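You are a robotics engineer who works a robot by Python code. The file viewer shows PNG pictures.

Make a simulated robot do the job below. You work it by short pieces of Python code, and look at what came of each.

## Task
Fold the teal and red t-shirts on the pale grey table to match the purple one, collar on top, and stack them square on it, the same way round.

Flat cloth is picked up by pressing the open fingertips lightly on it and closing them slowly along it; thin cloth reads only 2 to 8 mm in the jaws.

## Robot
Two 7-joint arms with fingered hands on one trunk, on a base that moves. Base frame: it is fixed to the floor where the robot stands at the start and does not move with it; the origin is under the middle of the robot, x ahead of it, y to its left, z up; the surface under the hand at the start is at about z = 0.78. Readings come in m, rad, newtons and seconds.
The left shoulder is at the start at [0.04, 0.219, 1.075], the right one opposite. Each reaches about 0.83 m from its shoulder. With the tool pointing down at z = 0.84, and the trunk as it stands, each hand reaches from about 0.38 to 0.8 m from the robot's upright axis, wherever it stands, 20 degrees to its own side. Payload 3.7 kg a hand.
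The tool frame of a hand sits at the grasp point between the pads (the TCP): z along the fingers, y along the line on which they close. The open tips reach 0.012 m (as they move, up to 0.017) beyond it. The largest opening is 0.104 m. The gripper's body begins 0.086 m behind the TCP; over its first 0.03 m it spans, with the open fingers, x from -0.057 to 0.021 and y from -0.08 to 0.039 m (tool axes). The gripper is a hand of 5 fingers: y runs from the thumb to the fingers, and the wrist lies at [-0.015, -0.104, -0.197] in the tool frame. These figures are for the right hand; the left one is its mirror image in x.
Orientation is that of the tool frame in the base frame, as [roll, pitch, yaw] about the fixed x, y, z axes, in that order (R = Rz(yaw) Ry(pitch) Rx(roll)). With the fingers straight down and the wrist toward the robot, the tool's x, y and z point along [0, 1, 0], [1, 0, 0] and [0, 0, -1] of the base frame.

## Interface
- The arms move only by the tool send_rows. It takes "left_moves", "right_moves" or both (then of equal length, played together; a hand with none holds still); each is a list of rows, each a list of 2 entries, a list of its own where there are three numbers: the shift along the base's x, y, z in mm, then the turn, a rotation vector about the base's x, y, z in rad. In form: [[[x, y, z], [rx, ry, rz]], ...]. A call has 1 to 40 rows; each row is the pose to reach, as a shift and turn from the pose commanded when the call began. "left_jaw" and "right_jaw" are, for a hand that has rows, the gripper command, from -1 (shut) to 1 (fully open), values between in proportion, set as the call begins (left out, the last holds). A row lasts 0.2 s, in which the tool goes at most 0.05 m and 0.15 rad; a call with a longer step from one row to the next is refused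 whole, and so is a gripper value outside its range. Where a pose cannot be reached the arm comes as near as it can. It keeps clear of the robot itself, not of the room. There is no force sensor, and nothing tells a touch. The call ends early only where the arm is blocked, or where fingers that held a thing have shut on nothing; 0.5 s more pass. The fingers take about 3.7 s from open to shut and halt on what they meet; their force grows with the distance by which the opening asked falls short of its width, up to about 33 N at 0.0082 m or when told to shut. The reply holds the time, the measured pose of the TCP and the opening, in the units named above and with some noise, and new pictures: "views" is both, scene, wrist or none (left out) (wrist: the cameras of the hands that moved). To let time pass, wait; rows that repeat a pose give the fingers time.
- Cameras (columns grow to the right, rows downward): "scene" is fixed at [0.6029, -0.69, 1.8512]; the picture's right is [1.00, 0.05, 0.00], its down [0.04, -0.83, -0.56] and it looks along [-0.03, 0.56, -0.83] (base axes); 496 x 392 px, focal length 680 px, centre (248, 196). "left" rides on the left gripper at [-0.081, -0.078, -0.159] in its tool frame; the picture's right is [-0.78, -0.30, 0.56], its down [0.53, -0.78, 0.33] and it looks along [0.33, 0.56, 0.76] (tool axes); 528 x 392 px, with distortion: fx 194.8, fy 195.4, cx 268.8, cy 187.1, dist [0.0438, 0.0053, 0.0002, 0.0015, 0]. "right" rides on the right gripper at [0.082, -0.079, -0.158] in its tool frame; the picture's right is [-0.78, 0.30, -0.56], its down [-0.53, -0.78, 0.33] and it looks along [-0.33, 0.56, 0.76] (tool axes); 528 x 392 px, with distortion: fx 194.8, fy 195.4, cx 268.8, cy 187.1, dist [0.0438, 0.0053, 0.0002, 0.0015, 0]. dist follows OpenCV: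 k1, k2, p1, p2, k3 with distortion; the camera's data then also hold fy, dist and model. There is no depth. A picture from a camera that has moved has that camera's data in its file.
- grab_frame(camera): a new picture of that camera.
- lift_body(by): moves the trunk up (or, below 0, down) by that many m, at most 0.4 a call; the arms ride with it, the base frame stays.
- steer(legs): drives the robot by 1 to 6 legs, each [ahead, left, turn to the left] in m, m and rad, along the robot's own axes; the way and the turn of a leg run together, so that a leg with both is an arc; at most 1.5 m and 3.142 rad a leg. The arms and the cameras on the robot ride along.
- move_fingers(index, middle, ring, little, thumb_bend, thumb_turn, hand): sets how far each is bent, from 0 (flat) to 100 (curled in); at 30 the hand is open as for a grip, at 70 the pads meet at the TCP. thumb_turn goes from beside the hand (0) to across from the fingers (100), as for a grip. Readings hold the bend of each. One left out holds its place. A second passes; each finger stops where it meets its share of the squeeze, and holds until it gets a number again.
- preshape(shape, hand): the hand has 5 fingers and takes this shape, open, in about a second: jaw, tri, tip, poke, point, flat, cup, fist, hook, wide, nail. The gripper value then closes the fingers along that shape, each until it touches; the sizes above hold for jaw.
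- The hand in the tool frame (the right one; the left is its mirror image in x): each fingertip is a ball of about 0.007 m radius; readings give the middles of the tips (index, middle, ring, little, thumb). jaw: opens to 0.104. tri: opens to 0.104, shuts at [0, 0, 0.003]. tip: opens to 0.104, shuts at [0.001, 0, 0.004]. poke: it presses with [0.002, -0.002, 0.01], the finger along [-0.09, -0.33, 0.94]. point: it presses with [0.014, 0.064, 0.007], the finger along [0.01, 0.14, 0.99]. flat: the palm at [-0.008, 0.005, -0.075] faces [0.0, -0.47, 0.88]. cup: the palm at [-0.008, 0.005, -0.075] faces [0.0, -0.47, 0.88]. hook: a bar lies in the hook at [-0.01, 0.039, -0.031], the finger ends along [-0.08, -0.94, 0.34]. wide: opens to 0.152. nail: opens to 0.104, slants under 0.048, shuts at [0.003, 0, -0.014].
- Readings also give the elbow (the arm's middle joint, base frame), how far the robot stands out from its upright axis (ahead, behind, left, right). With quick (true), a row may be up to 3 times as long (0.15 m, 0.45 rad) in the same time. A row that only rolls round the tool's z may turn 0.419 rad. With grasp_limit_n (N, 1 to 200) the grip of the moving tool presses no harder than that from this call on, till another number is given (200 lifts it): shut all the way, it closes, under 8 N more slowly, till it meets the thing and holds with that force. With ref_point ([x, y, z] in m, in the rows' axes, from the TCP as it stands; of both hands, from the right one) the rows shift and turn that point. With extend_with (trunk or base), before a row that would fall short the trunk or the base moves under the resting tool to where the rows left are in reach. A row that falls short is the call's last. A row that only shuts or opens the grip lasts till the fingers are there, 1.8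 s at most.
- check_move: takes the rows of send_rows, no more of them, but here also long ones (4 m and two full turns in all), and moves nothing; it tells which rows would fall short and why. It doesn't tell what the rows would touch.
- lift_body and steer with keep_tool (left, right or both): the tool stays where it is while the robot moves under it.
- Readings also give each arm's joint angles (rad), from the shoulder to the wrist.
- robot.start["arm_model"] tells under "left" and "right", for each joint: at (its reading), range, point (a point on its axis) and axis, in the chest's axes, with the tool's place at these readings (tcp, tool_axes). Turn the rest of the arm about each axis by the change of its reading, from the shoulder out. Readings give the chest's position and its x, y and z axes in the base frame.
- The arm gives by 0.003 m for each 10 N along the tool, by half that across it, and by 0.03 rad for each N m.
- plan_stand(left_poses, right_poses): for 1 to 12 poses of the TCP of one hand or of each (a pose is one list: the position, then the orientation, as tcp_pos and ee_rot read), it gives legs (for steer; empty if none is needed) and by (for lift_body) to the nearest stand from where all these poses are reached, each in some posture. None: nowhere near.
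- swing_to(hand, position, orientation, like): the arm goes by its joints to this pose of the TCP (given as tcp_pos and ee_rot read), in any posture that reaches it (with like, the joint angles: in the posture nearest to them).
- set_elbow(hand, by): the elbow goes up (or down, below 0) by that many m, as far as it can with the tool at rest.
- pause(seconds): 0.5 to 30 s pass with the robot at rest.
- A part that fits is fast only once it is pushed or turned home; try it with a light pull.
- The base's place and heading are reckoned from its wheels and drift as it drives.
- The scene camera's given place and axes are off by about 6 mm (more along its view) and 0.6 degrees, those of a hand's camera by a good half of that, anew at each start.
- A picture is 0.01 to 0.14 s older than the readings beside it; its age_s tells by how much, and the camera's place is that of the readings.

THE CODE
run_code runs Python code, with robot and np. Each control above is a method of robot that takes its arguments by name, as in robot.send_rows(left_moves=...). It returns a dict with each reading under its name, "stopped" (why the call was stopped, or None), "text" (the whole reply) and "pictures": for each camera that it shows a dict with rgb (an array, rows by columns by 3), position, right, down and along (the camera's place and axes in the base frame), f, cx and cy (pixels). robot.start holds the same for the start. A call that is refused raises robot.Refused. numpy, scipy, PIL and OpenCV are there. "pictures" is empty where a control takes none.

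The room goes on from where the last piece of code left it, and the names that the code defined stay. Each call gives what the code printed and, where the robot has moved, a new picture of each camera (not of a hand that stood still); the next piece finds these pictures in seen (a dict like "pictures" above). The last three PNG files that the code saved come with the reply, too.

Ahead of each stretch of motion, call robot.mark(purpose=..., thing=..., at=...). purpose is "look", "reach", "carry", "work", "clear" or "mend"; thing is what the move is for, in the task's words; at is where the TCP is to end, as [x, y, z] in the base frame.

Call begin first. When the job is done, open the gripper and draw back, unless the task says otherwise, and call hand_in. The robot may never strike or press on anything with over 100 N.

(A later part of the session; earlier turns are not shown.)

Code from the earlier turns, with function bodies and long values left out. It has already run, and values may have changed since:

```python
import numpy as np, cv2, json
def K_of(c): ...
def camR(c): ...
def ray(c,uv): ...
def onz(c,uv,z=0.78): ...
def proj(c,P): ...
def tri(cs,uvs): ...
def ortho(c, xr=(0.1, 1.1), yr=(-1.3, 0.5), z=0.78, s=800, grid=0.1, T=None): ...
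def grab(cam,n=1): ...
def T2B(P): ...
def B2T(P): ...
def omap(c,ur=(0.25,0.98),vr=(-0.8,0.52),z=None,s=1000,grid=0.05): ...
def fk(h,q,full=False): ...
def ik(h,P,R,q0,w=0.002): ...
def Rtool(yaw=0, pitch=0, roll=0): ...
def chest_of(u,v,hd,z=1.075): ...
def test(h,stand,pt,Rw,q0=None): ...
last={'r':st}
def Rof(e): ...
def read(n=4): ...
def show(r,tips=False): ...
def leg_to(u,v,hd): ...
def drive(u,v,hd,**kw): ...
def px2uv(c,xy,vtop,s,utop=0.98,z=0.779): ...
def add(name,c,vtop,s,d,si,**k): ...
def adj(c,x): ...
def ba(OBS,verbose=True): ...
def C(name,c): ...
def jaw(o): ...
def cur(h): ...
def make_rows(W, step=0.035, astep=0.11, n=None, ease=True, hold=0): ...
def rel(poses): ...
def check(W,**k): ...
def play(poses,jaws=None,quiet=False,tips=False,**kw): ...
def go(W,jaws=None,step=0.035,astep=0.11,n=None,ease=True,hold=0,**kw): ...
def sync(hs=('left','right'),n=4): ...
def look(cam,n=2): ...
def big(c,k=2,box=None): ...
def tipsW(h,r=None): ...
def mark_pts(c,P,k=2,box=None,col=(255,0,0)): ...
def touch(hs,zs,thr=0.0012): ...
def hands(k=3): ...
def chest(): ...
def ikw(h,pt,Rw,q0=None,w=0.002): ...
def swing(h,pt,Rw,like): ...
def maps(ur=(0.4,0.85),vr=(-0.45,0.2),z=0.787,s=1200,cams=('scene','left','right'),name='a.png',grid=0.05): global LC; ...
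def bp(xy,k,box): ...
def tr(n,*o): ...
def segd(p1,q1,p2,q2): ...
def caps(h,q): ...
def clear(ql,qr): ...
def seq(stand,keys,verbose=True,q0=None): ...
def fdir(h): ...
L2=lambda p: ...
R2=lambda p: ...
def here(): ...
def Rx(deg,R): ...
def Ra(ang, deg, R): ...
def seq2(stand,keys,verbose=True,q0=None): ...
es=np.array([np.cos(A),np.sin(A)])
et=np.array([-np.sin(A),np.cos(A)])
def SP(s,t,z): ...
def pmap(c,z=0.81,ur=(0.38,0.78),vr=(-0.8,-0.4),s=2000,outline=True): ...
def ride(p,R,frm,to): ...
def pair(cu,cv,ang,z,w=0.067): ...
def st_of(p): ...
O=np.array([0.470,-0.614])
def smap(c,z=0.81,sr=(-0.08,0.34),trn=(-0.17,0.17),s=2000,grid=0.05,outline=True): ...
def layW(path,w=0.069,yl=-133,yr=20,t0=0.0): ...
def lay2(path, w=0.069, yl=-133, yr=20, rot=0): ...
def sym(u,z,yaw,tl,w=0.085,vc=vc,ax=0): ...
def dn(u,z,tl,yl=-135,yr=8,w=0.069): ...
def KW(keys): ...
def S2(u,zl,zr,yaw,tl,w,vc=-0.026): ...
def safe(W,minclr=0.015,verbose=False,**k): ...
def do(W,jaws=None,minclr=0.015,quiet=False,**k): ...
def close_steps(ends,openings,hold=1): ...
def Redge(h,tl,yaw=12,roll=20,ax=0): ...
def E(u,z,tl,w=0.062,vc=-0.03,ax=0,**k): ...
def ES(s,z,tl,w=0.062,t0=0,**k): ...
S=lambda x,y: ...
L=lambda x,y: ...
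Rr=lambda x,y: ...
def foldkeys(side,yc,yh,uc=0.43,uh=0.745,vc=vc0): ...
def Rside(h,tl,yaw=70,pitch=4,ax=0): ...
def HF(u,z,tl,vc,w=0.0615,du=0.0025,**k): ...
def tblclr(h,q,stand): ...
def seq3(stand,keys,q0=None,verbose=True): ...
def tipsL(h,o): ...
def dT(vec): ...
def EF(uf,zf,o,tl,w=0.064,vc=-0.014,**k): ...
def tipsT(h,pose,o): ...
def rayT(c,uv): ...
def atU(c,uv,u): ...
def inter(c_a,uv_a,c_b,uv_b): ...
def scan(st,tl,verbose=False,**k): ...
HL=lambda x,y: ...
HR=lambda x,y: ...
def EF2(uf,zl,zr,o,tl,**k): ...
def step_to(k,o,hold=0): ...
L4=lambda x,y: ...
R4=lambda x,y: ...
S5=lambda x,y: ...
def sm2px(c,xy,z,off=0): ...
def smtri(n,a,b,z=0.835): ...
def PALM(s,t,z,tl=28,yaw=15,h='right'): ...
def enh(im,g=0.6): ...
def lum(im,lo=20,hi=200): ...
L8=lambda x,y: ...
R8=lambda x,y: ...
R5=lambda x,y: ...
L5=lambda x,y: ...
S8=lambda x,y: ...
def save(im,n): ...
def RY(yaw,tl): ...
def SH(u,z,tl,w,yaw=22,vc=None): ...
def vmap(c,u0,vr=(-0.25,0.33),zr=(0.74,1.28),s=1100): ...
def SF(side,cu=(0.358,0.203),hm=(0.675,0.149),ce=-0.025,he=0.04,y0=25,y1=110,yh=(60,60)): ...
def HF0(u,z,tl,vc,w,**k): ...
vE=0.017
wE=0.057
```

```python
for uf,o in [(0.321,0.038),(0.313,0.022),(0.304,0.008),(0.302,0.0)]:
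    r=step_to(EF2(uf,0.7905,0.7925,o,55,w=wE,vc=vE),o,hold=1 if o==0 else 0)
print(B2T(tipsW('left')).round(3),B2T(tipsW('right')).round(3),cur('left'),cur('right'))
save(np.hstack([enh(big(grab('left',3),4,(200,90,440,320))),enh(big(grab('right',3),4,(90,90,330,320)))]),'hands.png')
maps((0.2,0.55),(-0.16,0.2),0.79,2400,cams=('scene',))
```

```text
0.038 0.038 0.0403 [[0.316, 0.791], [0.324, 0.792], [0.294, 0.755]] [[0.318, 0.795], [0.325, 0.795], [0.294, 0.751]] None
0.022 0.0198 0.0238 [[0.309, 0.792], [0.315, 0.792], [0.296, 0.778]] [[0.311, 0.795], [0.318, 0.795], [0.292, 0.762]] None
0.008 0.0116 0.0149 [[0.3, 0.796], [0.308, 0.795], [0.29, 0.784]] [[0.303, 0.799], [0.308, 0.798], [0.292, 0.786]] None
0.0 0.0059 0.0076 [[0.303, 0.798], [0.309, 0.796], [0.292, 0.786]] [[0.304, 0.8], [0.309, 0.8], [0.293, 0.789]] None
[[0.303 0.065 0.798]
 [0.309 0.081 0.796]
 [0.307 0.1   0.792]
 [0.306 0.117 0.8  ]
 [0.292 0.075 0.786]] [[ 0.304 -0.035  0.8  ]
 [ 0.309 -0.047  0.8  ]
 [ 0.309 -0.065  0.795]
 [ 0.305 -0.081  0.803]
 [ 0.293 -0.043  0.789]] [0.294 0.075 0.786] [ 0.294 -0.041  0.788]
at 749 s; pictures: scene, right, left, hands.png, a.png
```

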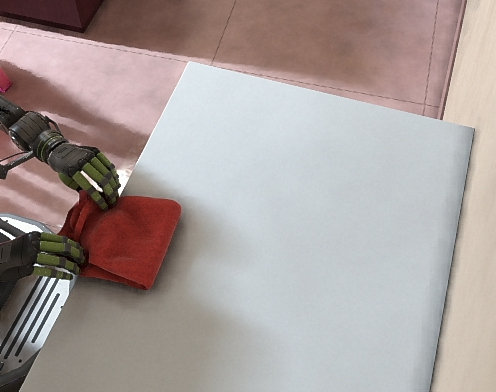

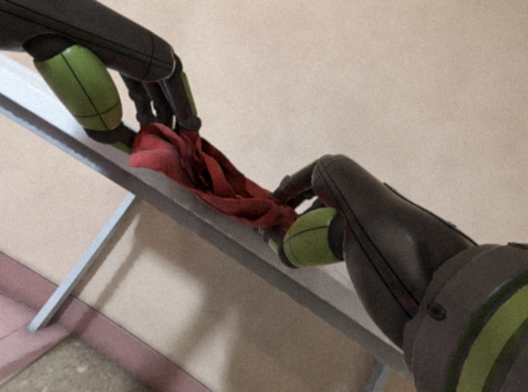

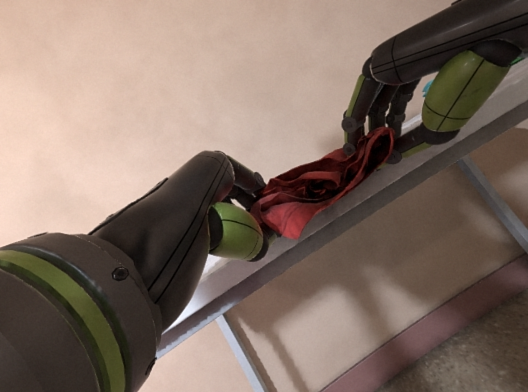

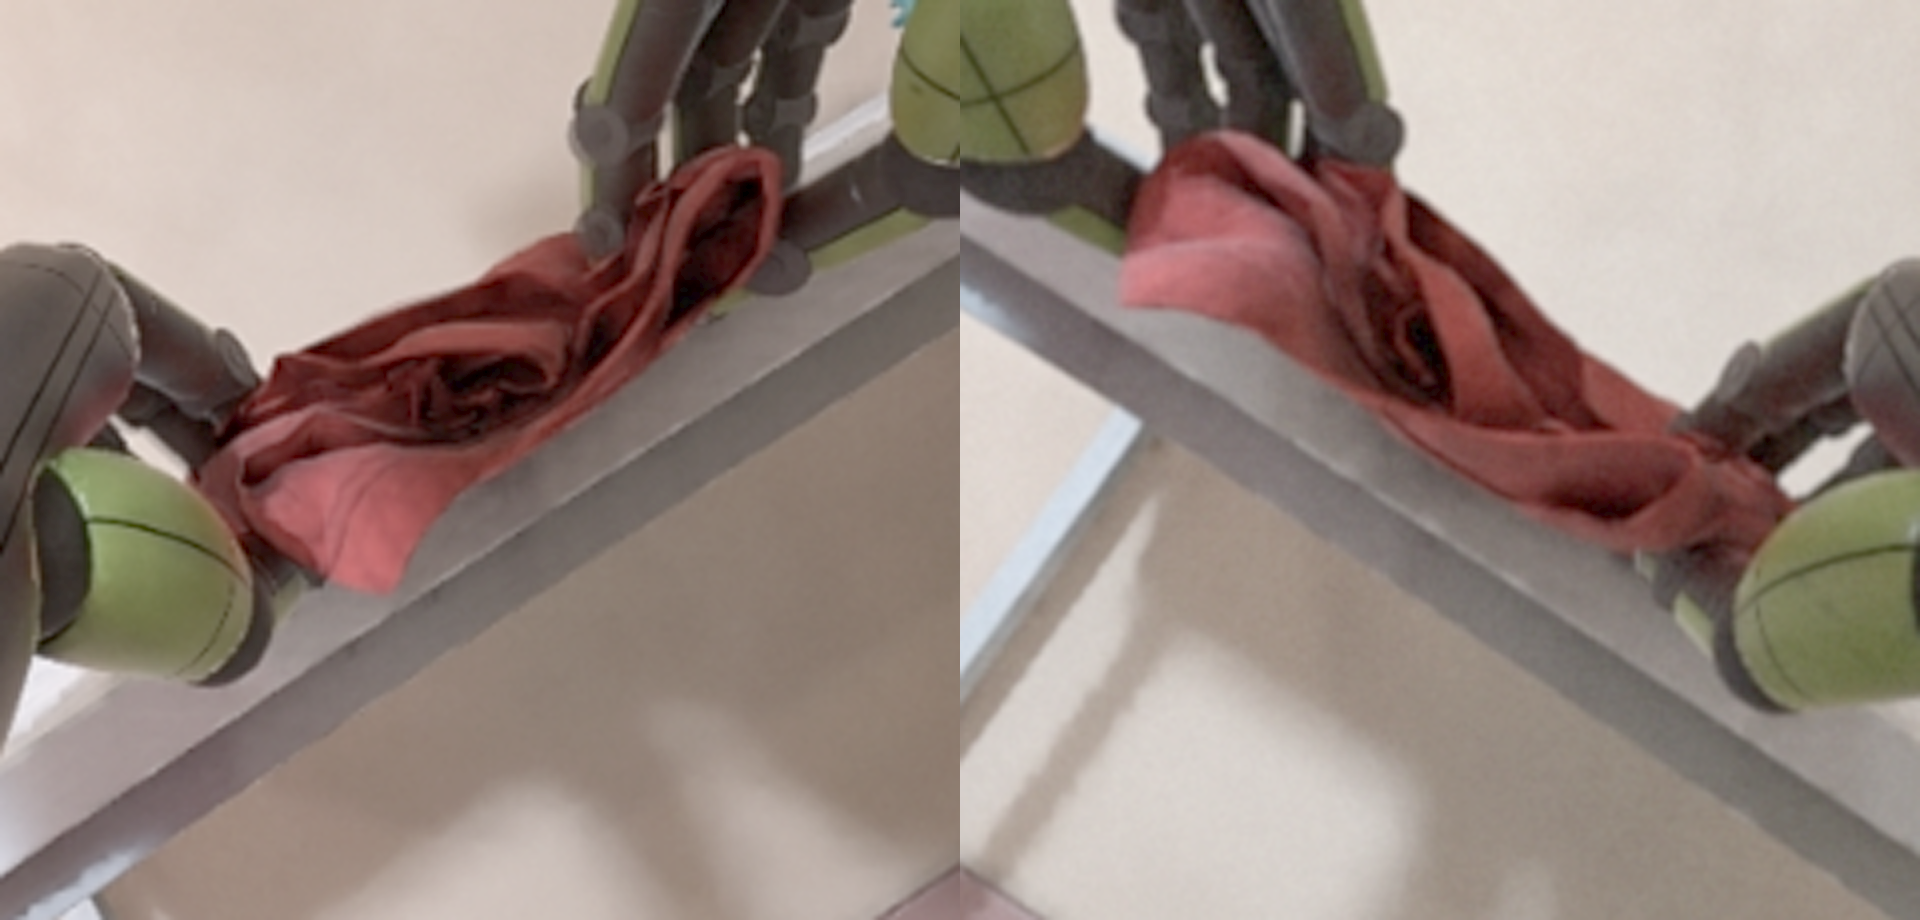

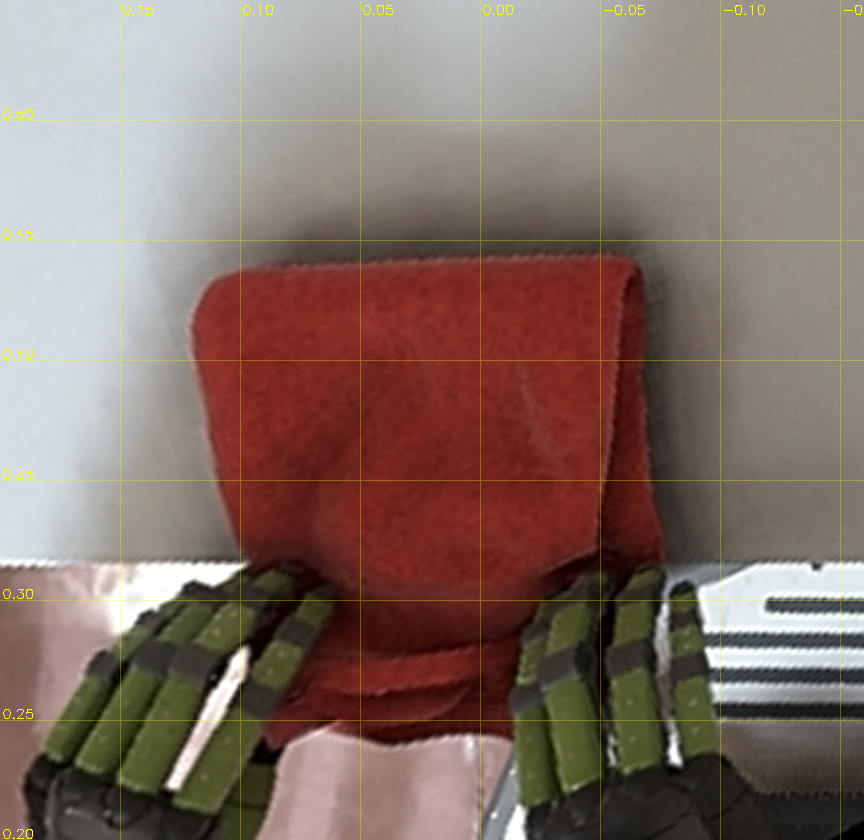

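```python
wT=0.060
robot.mark(purpose='carry',thing='red t-shirt',at=T2B(tuple(SP(0.155,0,0.88)[:2])+(0.88,)).tolist())
keys=[E(u,z,t,wT,vE) for u,z,t in [(0.303,0.825,48),(0.325,0.885,35),(0.345,0.95,22),(0.335,1.02,12)]]
print(seq3(here(),keys)[0])
do(KW(keys),step=0.022,astep=0.08)
save(np.hstack([enh(big(grab('left',3),2.5,(150,0,528,392))),enh(big(grab('right',3),2.5,(0,0,380,392)))]),'hands.png')
save(enh(big(grab('scene',3),4,(0,60,260,330))),'b.png')
```

```text
[0.303 0.077 0.825] e [0, 0] clr 55 cam-cam tbl (0.074, 'lpalm') ql [-0.2  0.2 -0.4  2.3  0.  -0.4  0.1] qr [-0.2  0.3 -0.4  2.2 -0.  -0.4  0.3]
[0.325 0.077 0.885] e [0, 0] clr 55 cam-cam tbl (0.129, 'lpalm') ql [ 0.1  0.1 -0.3  2.4  0.2 -1.1  0.2] qr [ 0.1  0.2 -0.4  2.4  0.2 -1.1  0.3]
[0.345 0.077 0.95 ] e [0, 0] clr 55 cam-cam tbl (0.178, 'lfore') ql [ 0.5  0.1 -0.3  2.3  0.3 -1.6  0.3] qr [ 0.5  0.1 -0.3  2.3  0.3 -1.6  0.4]
[0.335 0.077 1.02 ] e [0, 0] clr 55 cam-cam tbl (0.138, 'lup') ql [ 0.9  0.1 -0.3  2.2  0.5 -2.   0.6] qr [ 0.9  0.1 -0.3  2.2  0.5 -2.   0.6]
(0, 0.055, 0.074)
14 rows clr 51 cam-cam (now 49) ikerr 0 | every row is in reach 
t 752.9 stopped None
  left T [0.335  0.0773 1.0199] err mm [-0.   0.3 -0.1] rot err [ 0.002 -0.001  0.001] open 0.0036 q [ 0.94  0.26 -0.39  2.2   0.65 -1.87  0.75]
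  right T [ 0.335  -0.0431  1.02  ] err mm [-0.  -0.1  0. ] rot err [ 0.    -0.001  0.   ] open 0.0043 q [ 0.95  0.28 -0.41  2.2   0.66 -1.85  0.77]
  base T [-0.135  0.018] -0.1 chest z 1.0772
at 753 s; pictures: scene, right, left, hands.png, b.png
```

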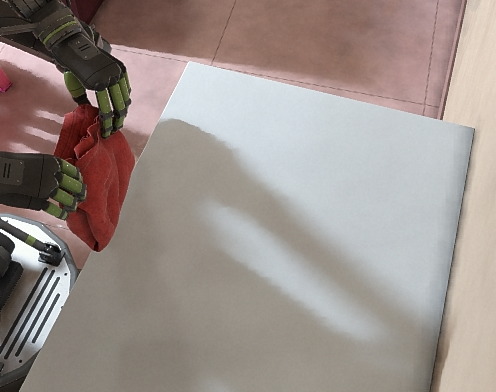

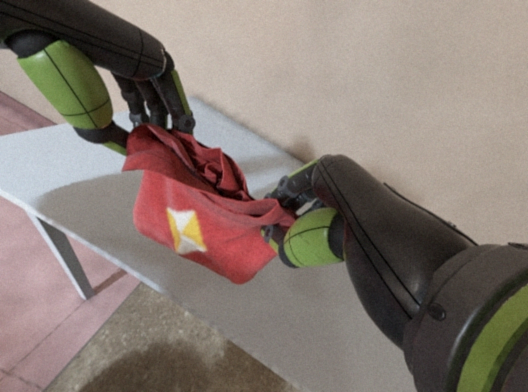

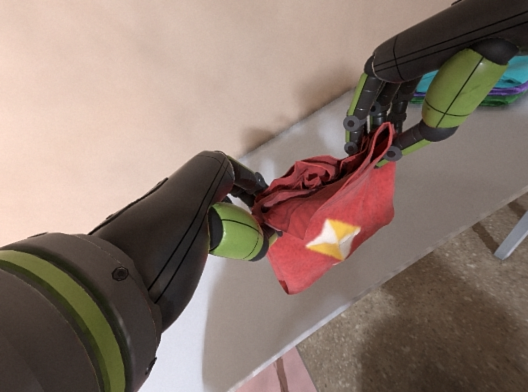

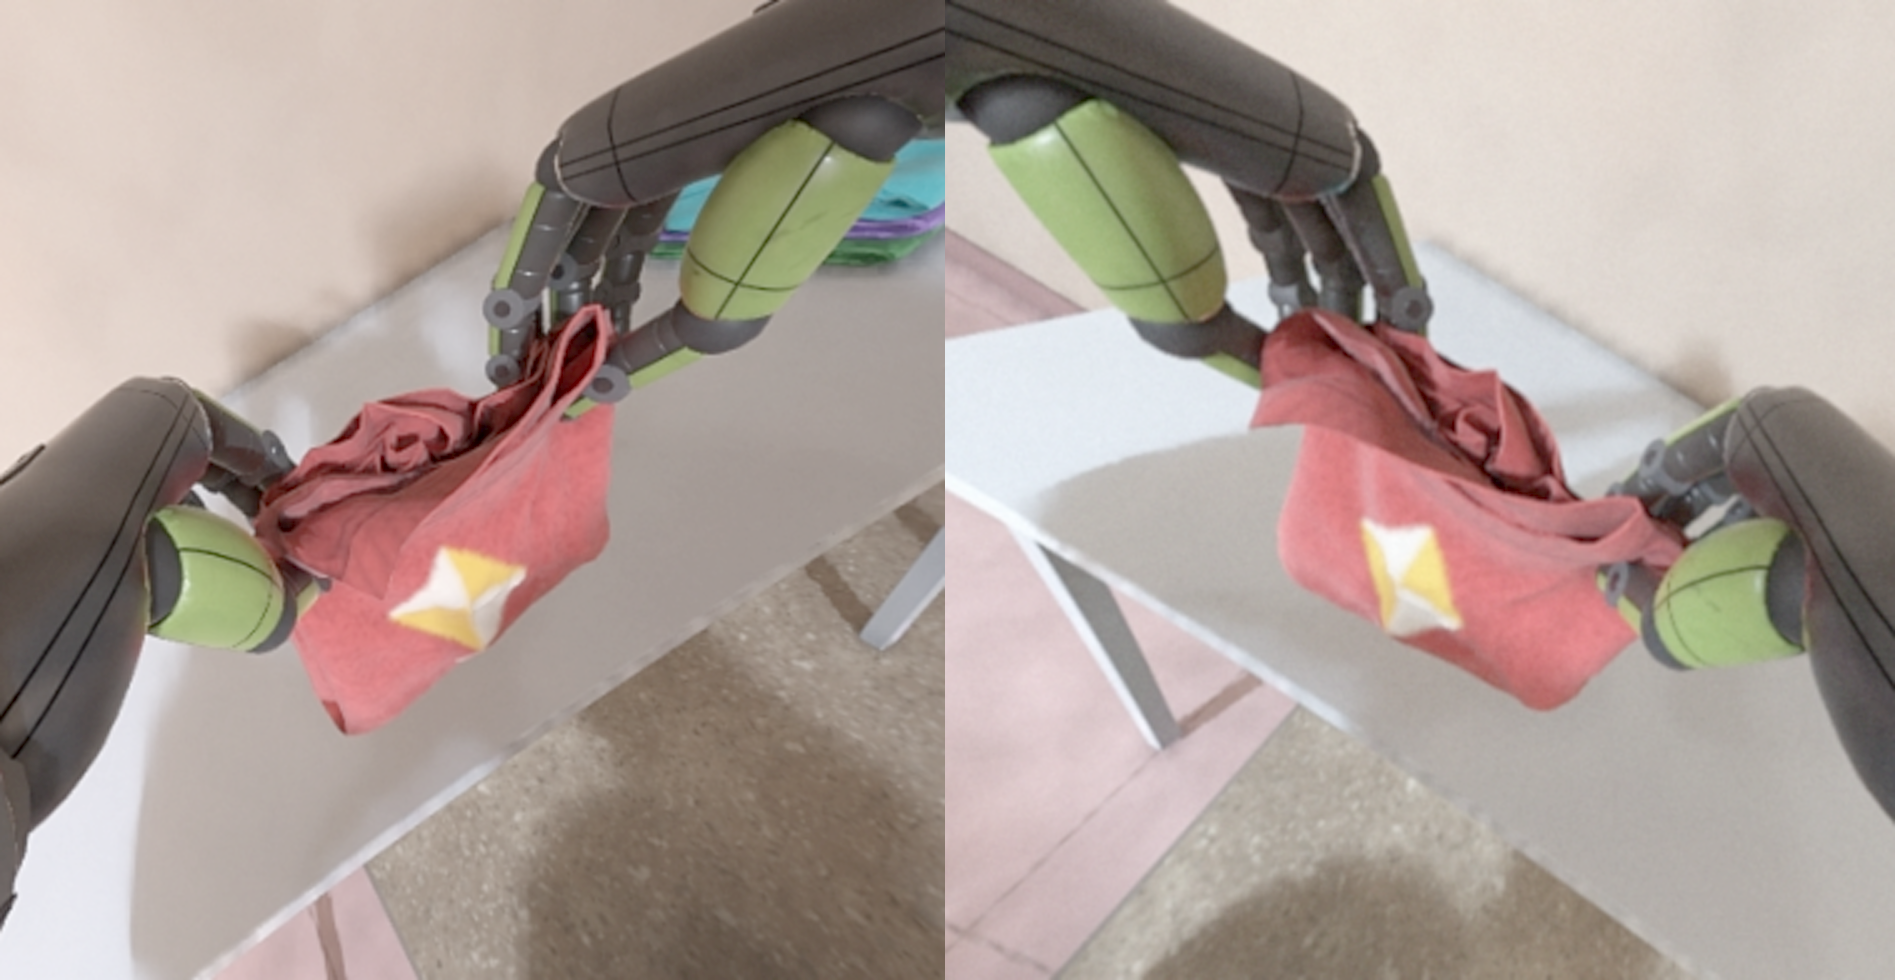

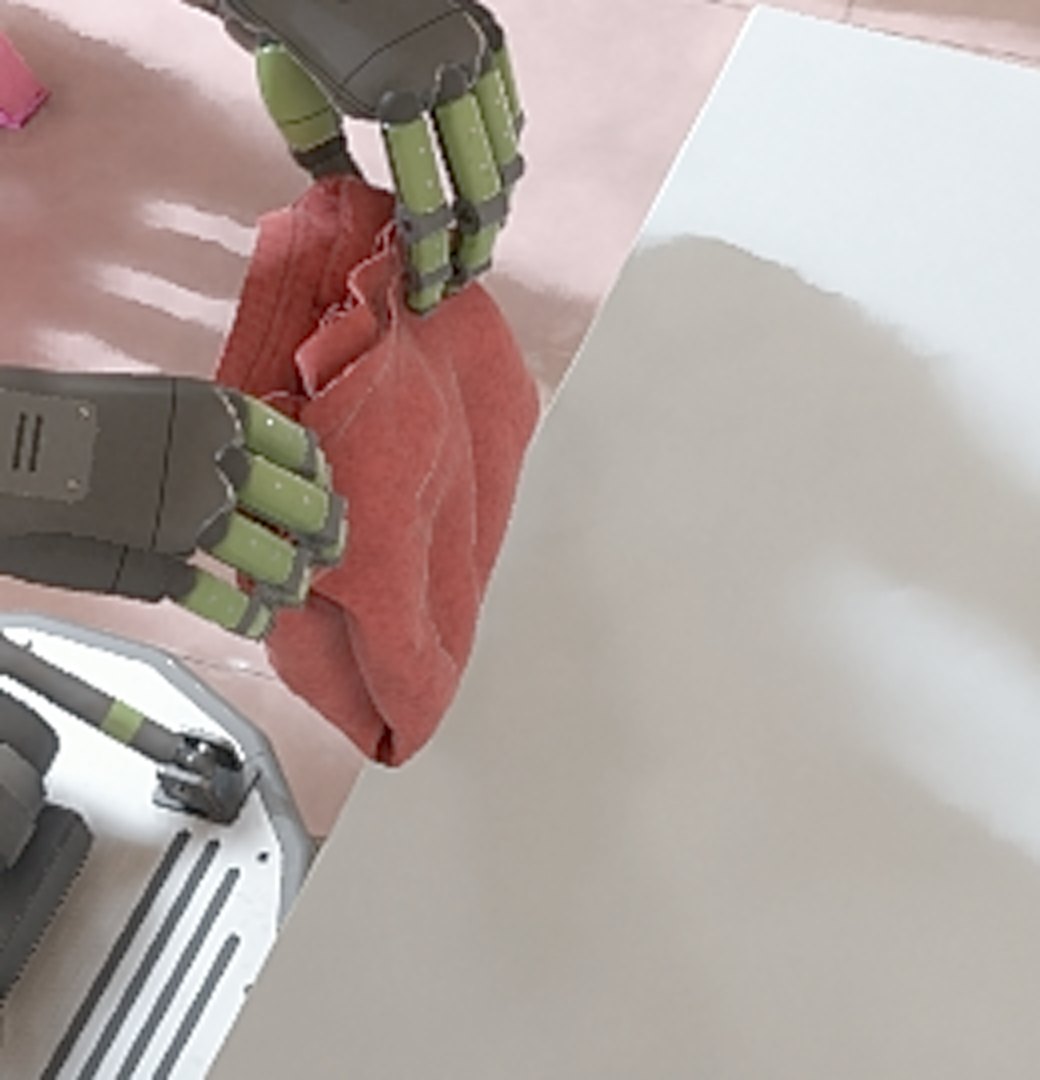

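```python
print(np.round(SP(0,0,0.81),3),np.round(SP(0.218,0,0.81),3),O,es,et)
print('elbows',B2T(last['r']['left_elbow']).round(3),B2T(last['r']['right_elbow']).round(3))
dz=0.037
LK=[E(0.55,1.02+dz,11,wT,-0.52,7)]+[ES(s,z+dz,t,wT,-0.002) for s,z,t in [(0.04,1.012,10),(0.008,0.99,6),(0.009,0.966,2),(0.045,0.945,-7),(0.09,0.908,-18),(0.128,0.872,-28),(0.152,0.845,-35),(0.224,0.851,-30),(0.222,0.90,-22)]]
for ch in [1.077,1.117]:
    print(ch,seq3((0.118,-0.388,-3,ch),LK)[0])
```

```text
[ 0.47  -0.614  0.81 ] [ 0.68  -0.557  0.81 ] [ 0.47  -0.614] [0.965 0.262] [-0.262  0.965]
elbows [0.165 0.31  0.909] [ 0.165 -0.283  0.913]
[ 0.543 -0.46   1.057] e [0, 0] clr 55 cam-cam tbl (0.099, 'rup') ql [ 1.4  0.2 -0.9  2.1  0.7 -2.   1.4] qr [ 0.9  0.5 -0.   2.1  1.1 -1.9  0.5]
[ 0.494 -0.547  1.049] e [0, 0] clr 55 cam-cam tbl (0.095, 'rup') ql [ 1.7 -0.1 -1.2  1.9  0.8 -2.   1.9] qr [ 0.8  0.6  0.2  2.   1.4 -2.   0.2]
[ 0.463 -0.556  1.027] e [0, 0] clr 55 cam-cam tbl (0.086, 'rfore') ql [ 1.7 -0.1 -1.3  2.   0.9 -2.   2.1] qr [ 0.7  0.7  0.3  2.1  1.5 -2.   0.3]
[ 0.464 -0.556  1.003] e [0, 0] clr 55 cam-cam tbl (0.079, 'rfore') ql [ 1.6 -0.1 -1.3  2.   0.9 -1.9  2.1] qr [ 0.7  0.7  0.2  2.1  1.5 -2.   0.3]
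[ 0.498 -0.546  0.982] e [0, 0] clr 55 cam-cam tbl (0.095, 'rfore') ql [ 1.6  0.  -1.3  1.9  1.  -1.8  2. ] qr [ 0.8  0.7 -0.   1.9  1.4 -2.   0.3]
[ 0.542 -0.534  0.945] e [0, 0] clr 55 cam-cam tbl (0.109, 'rup') ql [ 1.4  0.1 -1.2  1.8  1.  -1.6  1.8] qr [ 0.9  0.6 -0.2  1.6  1.3 -2.   0.2]
[ 0.579 -0.524  0.909] e [0, 0] clr 55 cam-cam tbl (0.126, 'rfore') ql [ 1.3  0.1 -1.2  1.6  1.1 -1.5  1.6] qr [ 1.   0.5 -0.4  1.3  1.2 -2.   0.2]
[ 0.602 -0.518  0.882] e [0, 0] clr 55 cam-cam tbl (0.125, 'lpalm') ql [ 1.3  0.1 -1.2  1.4  1.2 -1.5  1.5] qr [ 1.1  0.5 -0.5  1.1  1.2 -1.9  0.1]
[ 0.671 -0.499  0.888] e [0, 0] clr 55 cam-cam tbl (0.134, 'lpalm') ql [ 1.4  0.1 -1.2  1.2  1.2 -1.4  1.3] qr [ 1.3  0.3 -0.6  0.6  1.1 -1.8 -0.1]
[ 0.669 -0.5    0.937] e [0, 0] clr 55 cam-cam tbl (0.188, 'lpalm') ql [ 1.4  0.1 -1.2  1.3  1.1 -1.4  1.4] qr [ 1.3  0.4 -0.5  0.9  1.1 -1.8 -0. ]
1.077 (0, 0.055, 0.079)
[ 0.543 -0.46   1.057] e [0, 0] clr 55 cam-cam tbl (0.107, 'rfore') ql [ 1.2  0.1 -0.9  2.2  0.5 -2.   1.4] qr [ 0.8  0.5 -0.   2.2  1.1 -1.9  0.4]
[ 0.494 -0.547  1.049] e [0, 0] clr 55 cam-cam tbl (0.101, 'rfore') ql [ 1.6 -0.1 -1.3  2.   0.7 -2.   1.9] qr [ 0.7  0.6  0.3  2.1  1.3 -1.9  0.2]
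[ 0.463 -0.556  1.027] e [0, 0] clr 55 cam-cam tbl (0.092, 'rup') ql [ 1.6 -0.1 -1.3  2.   0.8 -2.   2.1] qr [ 0.6  0.6  0.3  2.1  1.4 -2.   0.2]
[ 0.464 -0.556  1.003] e [0, 0] clr 55 cam-cam tbl (0.087, 'rup') ql [ 1.5 -0.1 -1.4  2.   0.8 -1.9  2.1] qr [ 0.6  0.6  0.3  2.1  1.4 -2.   0.2]
[ 0.498 -0.546  0.982] e [0, 0] clr 55 cam-cam tbl (0.101, 'rup') ql [ 1.5  0.  -1.3  1.9  0.9 -1.8  2. ] qr [ 0.7  0.6  0.1  1.9  1.3 -2.   0.2]
[ 0.542 -0.534  0.945] e [0, 0] clr 55 cam-cam tbl (0.117, 'rup') ql [ 1.4  0.1 -1.3  1.8  0.9 -1.6  1.8] qr [ 0.8  0.6 -0.1  1.7  1.2 -2.   0.2]
[ 0.579 -0.524  0.909] e [0, 0] clr 55 cam-cam tbl (0.135, 'rup') ql [ 1.3  0.2 -1.2  1.6  1.1 -1.5  1.6] qr [ 0.9  0.5 -0.3  1.3  1.1 -2.   0.1]
[ 0.602 -0.518  0.882] e [0, 0] clr 55 cam-cam tbl (0.125, 'lpalm') ql [ 1.2  0.2 -1.2  1.4  1.1 -1.4  1.5] qr [ 1.   0.4 -0.4  1.1  1.  -1.9  0. ]
[ 0.671 -0.499  0.888] e [0, 0] clr 55 cam-cam tbl (0.134, 'lpalm') ql [ 1.3  0.1 -1.2  1.2  1.1 -1.3  1.3] qr [ 1.3  0.3 -0.5  0.6  1.  -1.7 -0.2]
[ 0.669 -0.5    0.937] e [0, 0] clr 55 cam-cam tbl (0.188, 'lpalm') ql [ 1.4  0.1 -1.2  1.3  1.1 -1.4  1.4] qr [ 1.2  0.3 -0.4  0.9  1.  -1.8 -0.1]
1.117 (0, 0.055, 0.087)
at 753 s; pictures: none, as the robot has not moved
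```

```python
r=robot.lift_body(by=0.04); last['r']=r; sync(); show(r)
drive(0.113,-0.386,-3)
print('elbows',B2T(last['r']['left_elbow']).round(3),B2T(last['r']['right_elbow']).round(3))
a=look('left',3); b=look('right',3)
save(np.hstack([smap(a,0.845),smap(b,0.845)]),'a.png')
save(np.hstack([enh(big(grab('left',3),1.85)),enh(big(grab('right',3),1.85))]),'hands.png')
```

```text
t 754.5 stopped None
  left T [0.3353 0.0774 1.0594] err mm [0. 0. 0.] rot err [0. 0. 0.] open 0.0036 q [ 0.94  0.26 -0.39  2.2   0.65 -1.87  0.75]
  right T [ 0.3351 -0.043   1.0595] err mm [0. 0. 0.] rot err [0. 0. 0.] open 0.0043 q [ 0.95  0.28 -0.41  2.2   0.66 -1.85  0.77]
  base T [-0.135  0.018] -0.1 chest z 1.1167
t 757.9 stopped None
  left T [ 0.5942 -0.3514  1.06  ] err mm [0. 0. 0.] rot err [0. 0. 0.] open 0.0033 q [ 0.94  0.26 -0.39  2.2   0.65 -1.87  0.75]
  right T [ 0.5883 -0.4714  1.0601] err mm [0. 0. 0.] rot err [0. 0. 0.] open 0.0043 q [ 0.95  0.28 -0.41  2.2   0.66 -1.85  0.77]
  base T [ 0.123 -0.387] -3.0 chest z 1.1166
elbows [ 0.436 -0.109  0.95 ] [ 0.406 -0.702  0.953]
at 758 s; pictures: scene, right, left, a.png, hands.png
```

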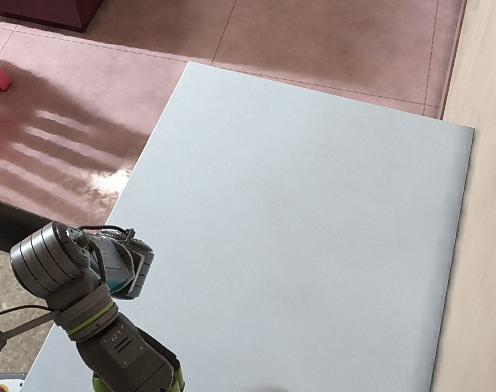

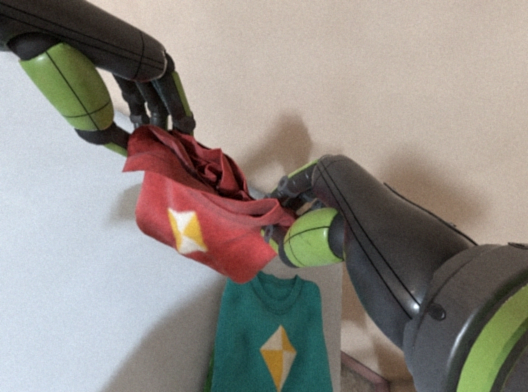

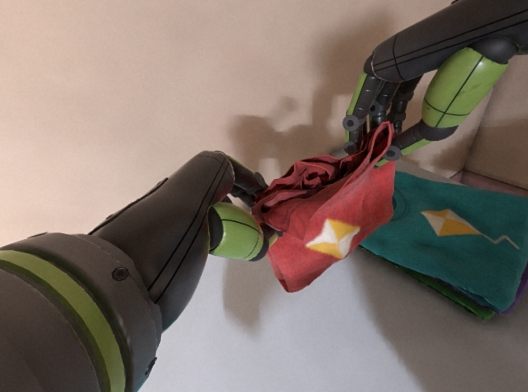

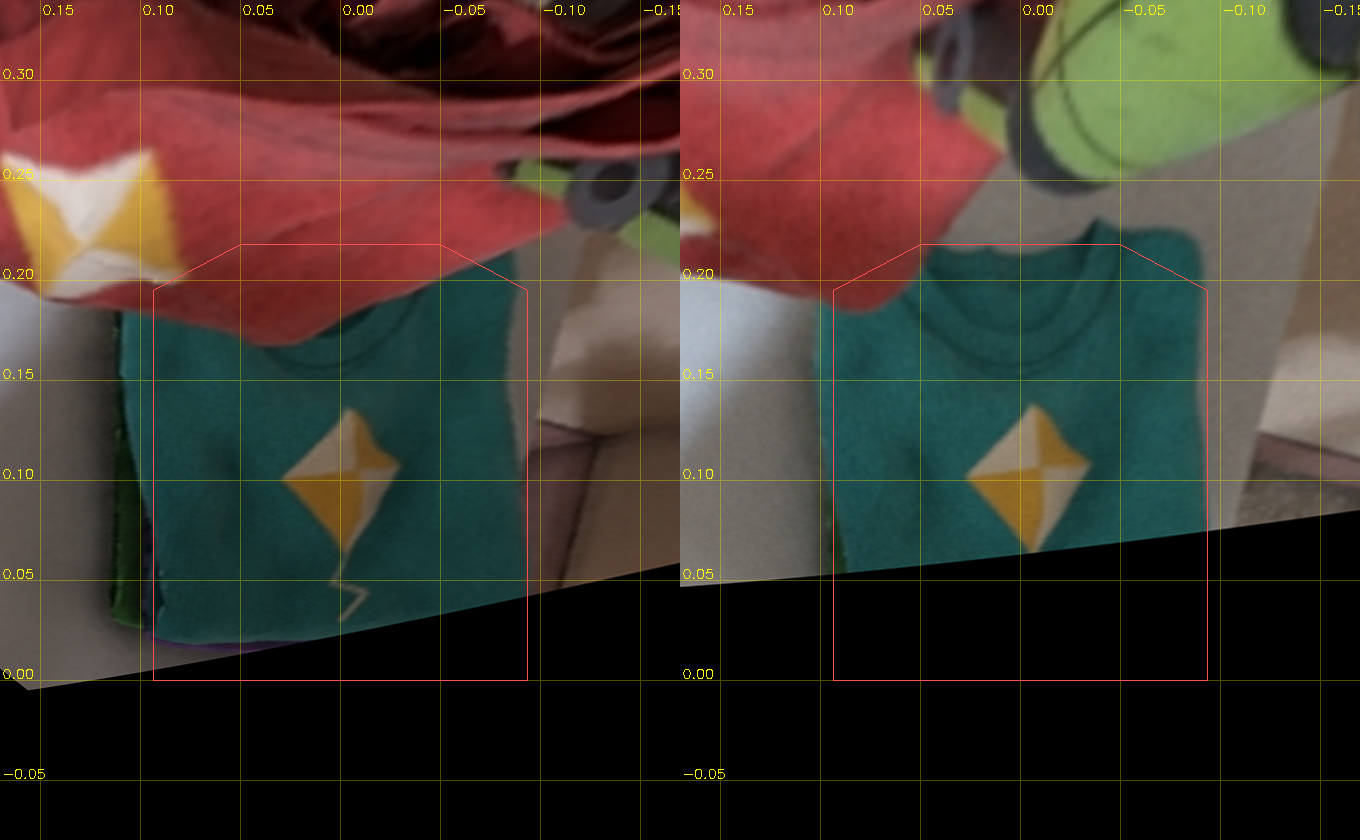

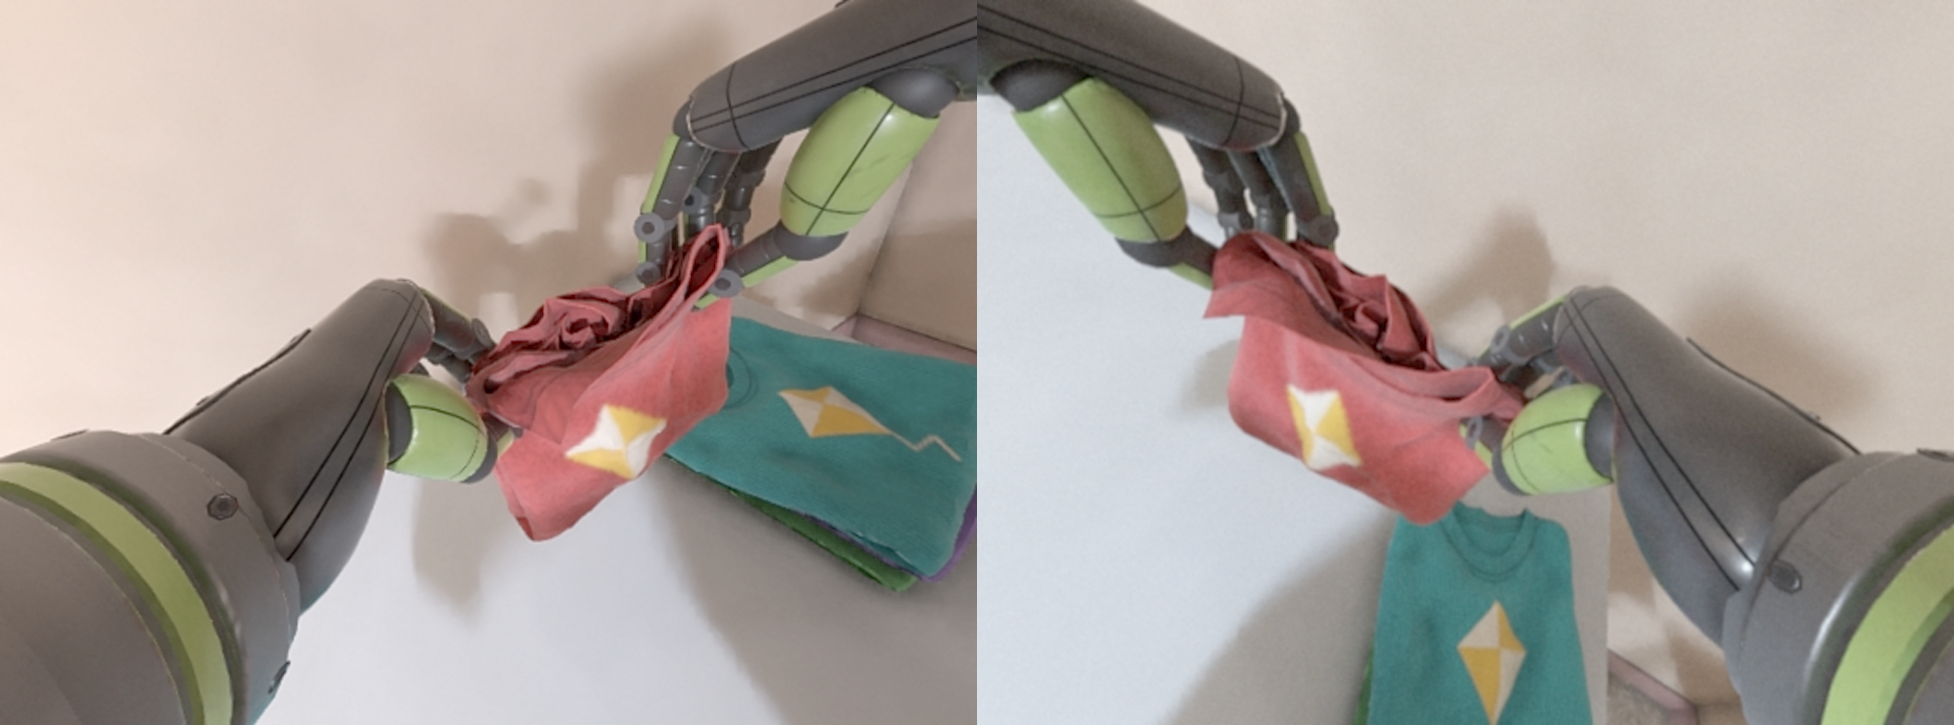

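```python
ga=grab('left',4); gb=grab('right',5)
save(np.hstack([enh(big(ga,4,(248,120,528,340)))[:880],enh(big(gb,4,(120,170,340,390)))[:880]]),'hands.png')
```

```text
at 758 s; pictures: hands.png
```

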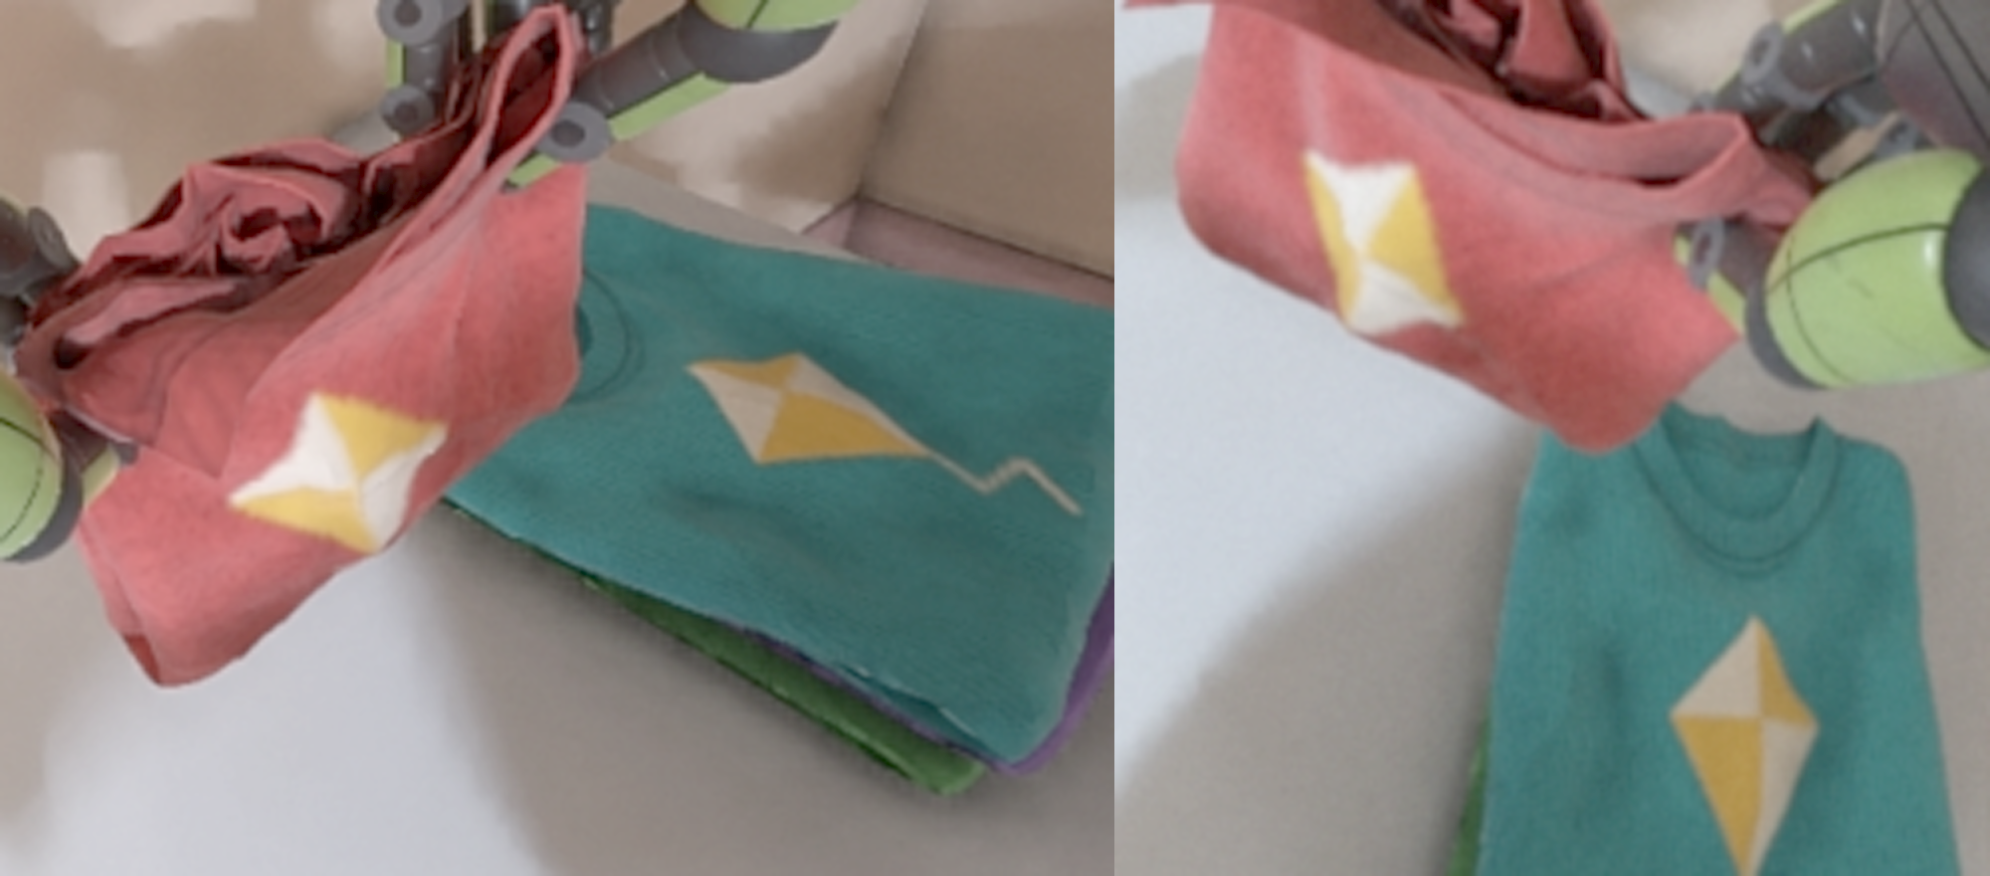

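```python
ca=C('left',ga); cb=C('right',gb); k=1990/2000
def PA(x,y): return bp((x/k,y/k),4,(248,120))
def PB(x,y): return bp((x/k-1120,y/k),4,(120,170))
for n,a,b in [('teal top',(686,367),(1757,612)),('teal left',(760,464),(1670,716)),('teal right',(795,352),(1818,723)),('teal x',(785,392),(1760,716)),
              ('red top',(315,392),(1412,165)),('red left',(230,502),(1305,152)),('red right',(447,425),(1465,325)),('red bot',(375,553),(1352,333)),('red x',(358,484),(1365,256)),
              ('red BL',(170,686),(1190,235)),('red BR',(575,395),(1598,452))]:
    P,e=tri([ca,cb],[PA(*a),PB(*b)]); p=B2T(P); print(n,np.round(p,3),st_of(p),np.round(np.array(e)*1000,1))
mid=(cur('left')+cur('right'))/2; print(mid)
pp=np.array(PA(1012,772)); print([ (z,st_of(B2T(ca.hit(pp,z)))) for z in (0.80,0.81)] if hasattr(ca,'hit') else dir(ca))
```

```text
teal top [ 0.607 -0.586  0.838] [ 0.14  -0.009  0.838] [2. 2.]
teal left [ 0.561 -0.562  0.84 ] [0.101 0.026 0.84 ] [1. 1.]
teal right [ 0.589 -0.627  0.828] [ 0.112 -0.044  0.828] [0.8 0.8]
teal x [ 0.575 -0.596  0.842] [ 0.106 -0.011  0.842] [1.2 1.2]
red top [ 0.581 -0.399  1.032] [0.164 0.178 1.032] [1.5 1.5]
red left [ 0.584 -0.366  1.008] [0.175 0.21  1.008] [1.3 1.3]
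red right [ 0.572 -0.43   0.994] [0.146 0.151 0.994] [0.8 0.8]
red bot [ 0.572 -0.397  0.954] [0.155 0.183 0.954] [0.6 0.6]
red x [ 0.57  -0.397  1.002] [0.153 0.183 1.002] [1.3 1.3]
red BL [ 0.594 -0.317  0.912] [0.197 0.255 0.912] [1.1 1.1]
red BR [ 0.578 -0.483  0.952] [0.138 0.098 0.952] [2.5 2.5]
[ 0.591 -0.411  1.06 ]
['__class__', '__class_getitem__', '__contains__', '__delattr__', '__delitem__', '__dir__', '__doc__', '__eq__', '__format__', '__ge__', '__getattribute__', '__getitem__', '__getstate__', '__gt__', '__hash__', '__init__', '__init_subclass__', '__ior__', '__iter__', '__le__', '__len__', '__lt__', '__ne__', '__new__', '__or__', '__reduce__', '__reduce_ex__', '__repr__', '__reversed__', '__ror__', '__setattr__', '__setitem__', '__sizeof__', '__str__', '__subclasshook__', 'clear', 'copy', 'fromkeys', 'get', 'items', 'keys', 'pop', 'popitem', 'setdefault', 'update', 'values']
at 758 s; pictures: none, as the robot has not moved
```

```python
r=robot.set_elbow(hand='right',by=0.10); last['r']=r; show(r)
keys=[E(0.55,1.06,11,wT,-0.52,7),ES(0.04,1.05,10,wT,-0.012),ES(0.012,1.03,6,wT,-0.016)]
print(seq3(here(),keys)[0])
do(KW(keys),step=0.022,astep=0.07)
print('elbows',B2T(last['r']['left_elbow']).round(3),B2T(last['r']['right_elbow']).round(3))
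LC={'left':look('left',3),'right':look('right',4)}
save(np.hstack([smap(LC['left'],0.81,(-0.1,0.25)),smap(LC['right'],0.81,(-0.1,0.25))]),'a.png')
save(np.hstack([enh(big(grab('left',3),1.85)),enh(big(grab('right',3),1.85))]),'hands.png')
```

```text
t 759.1 stopped None
  left T [ 0.5937 -0.3514  1.0604] err mm [-0.5 -0.   0.4] rot err [0. 0. 0.] open 0.0033 q [ 0.93  0.26 -0.39  2.2   0.65 -1.87  0.75]
  right T [ 0.5875 -0.4714  1.0601] err mm [-0.7  0.   0. ] rot err [-0.001  0.003  0.001] open 0.0043 q [ 1.26  0.67 -0.85  2.2   0.93 -1.48  1.13]
  base T [ 0.124 -0.387] -3.0 chest z 1.1178
[ 0.543 -0.46   1.06 ] e [0, 0] clr 55 cam-cam tbl (0.207, 'lup') ql [ 1.3  0.1 -0.9  2.2  0.6 -2.   1.4] qr [ 1.   1.1 -0.6  2.2  1.4 -1.2  0.7]
[ 0.496 -0.557  1.05 ] e [0, 0] clr 55 cam-cam tbl (0.296, 'rfore') ql [ 1.6 -0.1 -1.3  1.9  0.7 -2.   1.9] qr [ 0.8  1.4 -0.5  2.   1.9 -1.   0.1]
[ 0.47  -0.568  1.03 ] e [0, 0] clr 55 cam-cam tbl (0.286, 'lpalm') ql [ 1.6 -0.2 -1.3  2.   0.8 -2.   2. ] qr [ 0.8  1.6 -0.5  2.1  2.  -1.   0. ]
(0, 0.055, 0.207)
15 rows clr 55 cam-cam (now 54) ikerr 0 | every row is in reach 
t 763.8 stopped None
  left T [ 0.4701 -0.5689  1.0299] err mm [-0.2 -0.6 -0.1] rot err [ 0.004 -0.002  0.005] open 0.0033 q [ 1.69 -0.13 -1.39  1.97  0.88 -1.9   2.13]
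  right T [ 0.501  -0.6845  1.0302] err mm [-0.3 -0.3  0.2] rot err [-0.001  0.001 -0.001] open 0.0043 q [ 0.77  1.57 -0.49  2.09  1.99 -0.98  0.06]
  base T [ 0.123 -0.387] -3.0 chest z 1.116
elbows [ 0.479 -0.248  1.158] [ 0.154 -0.927  1.121]
at 764 s; pictures: scene, right, left, a.png, hands.png
```

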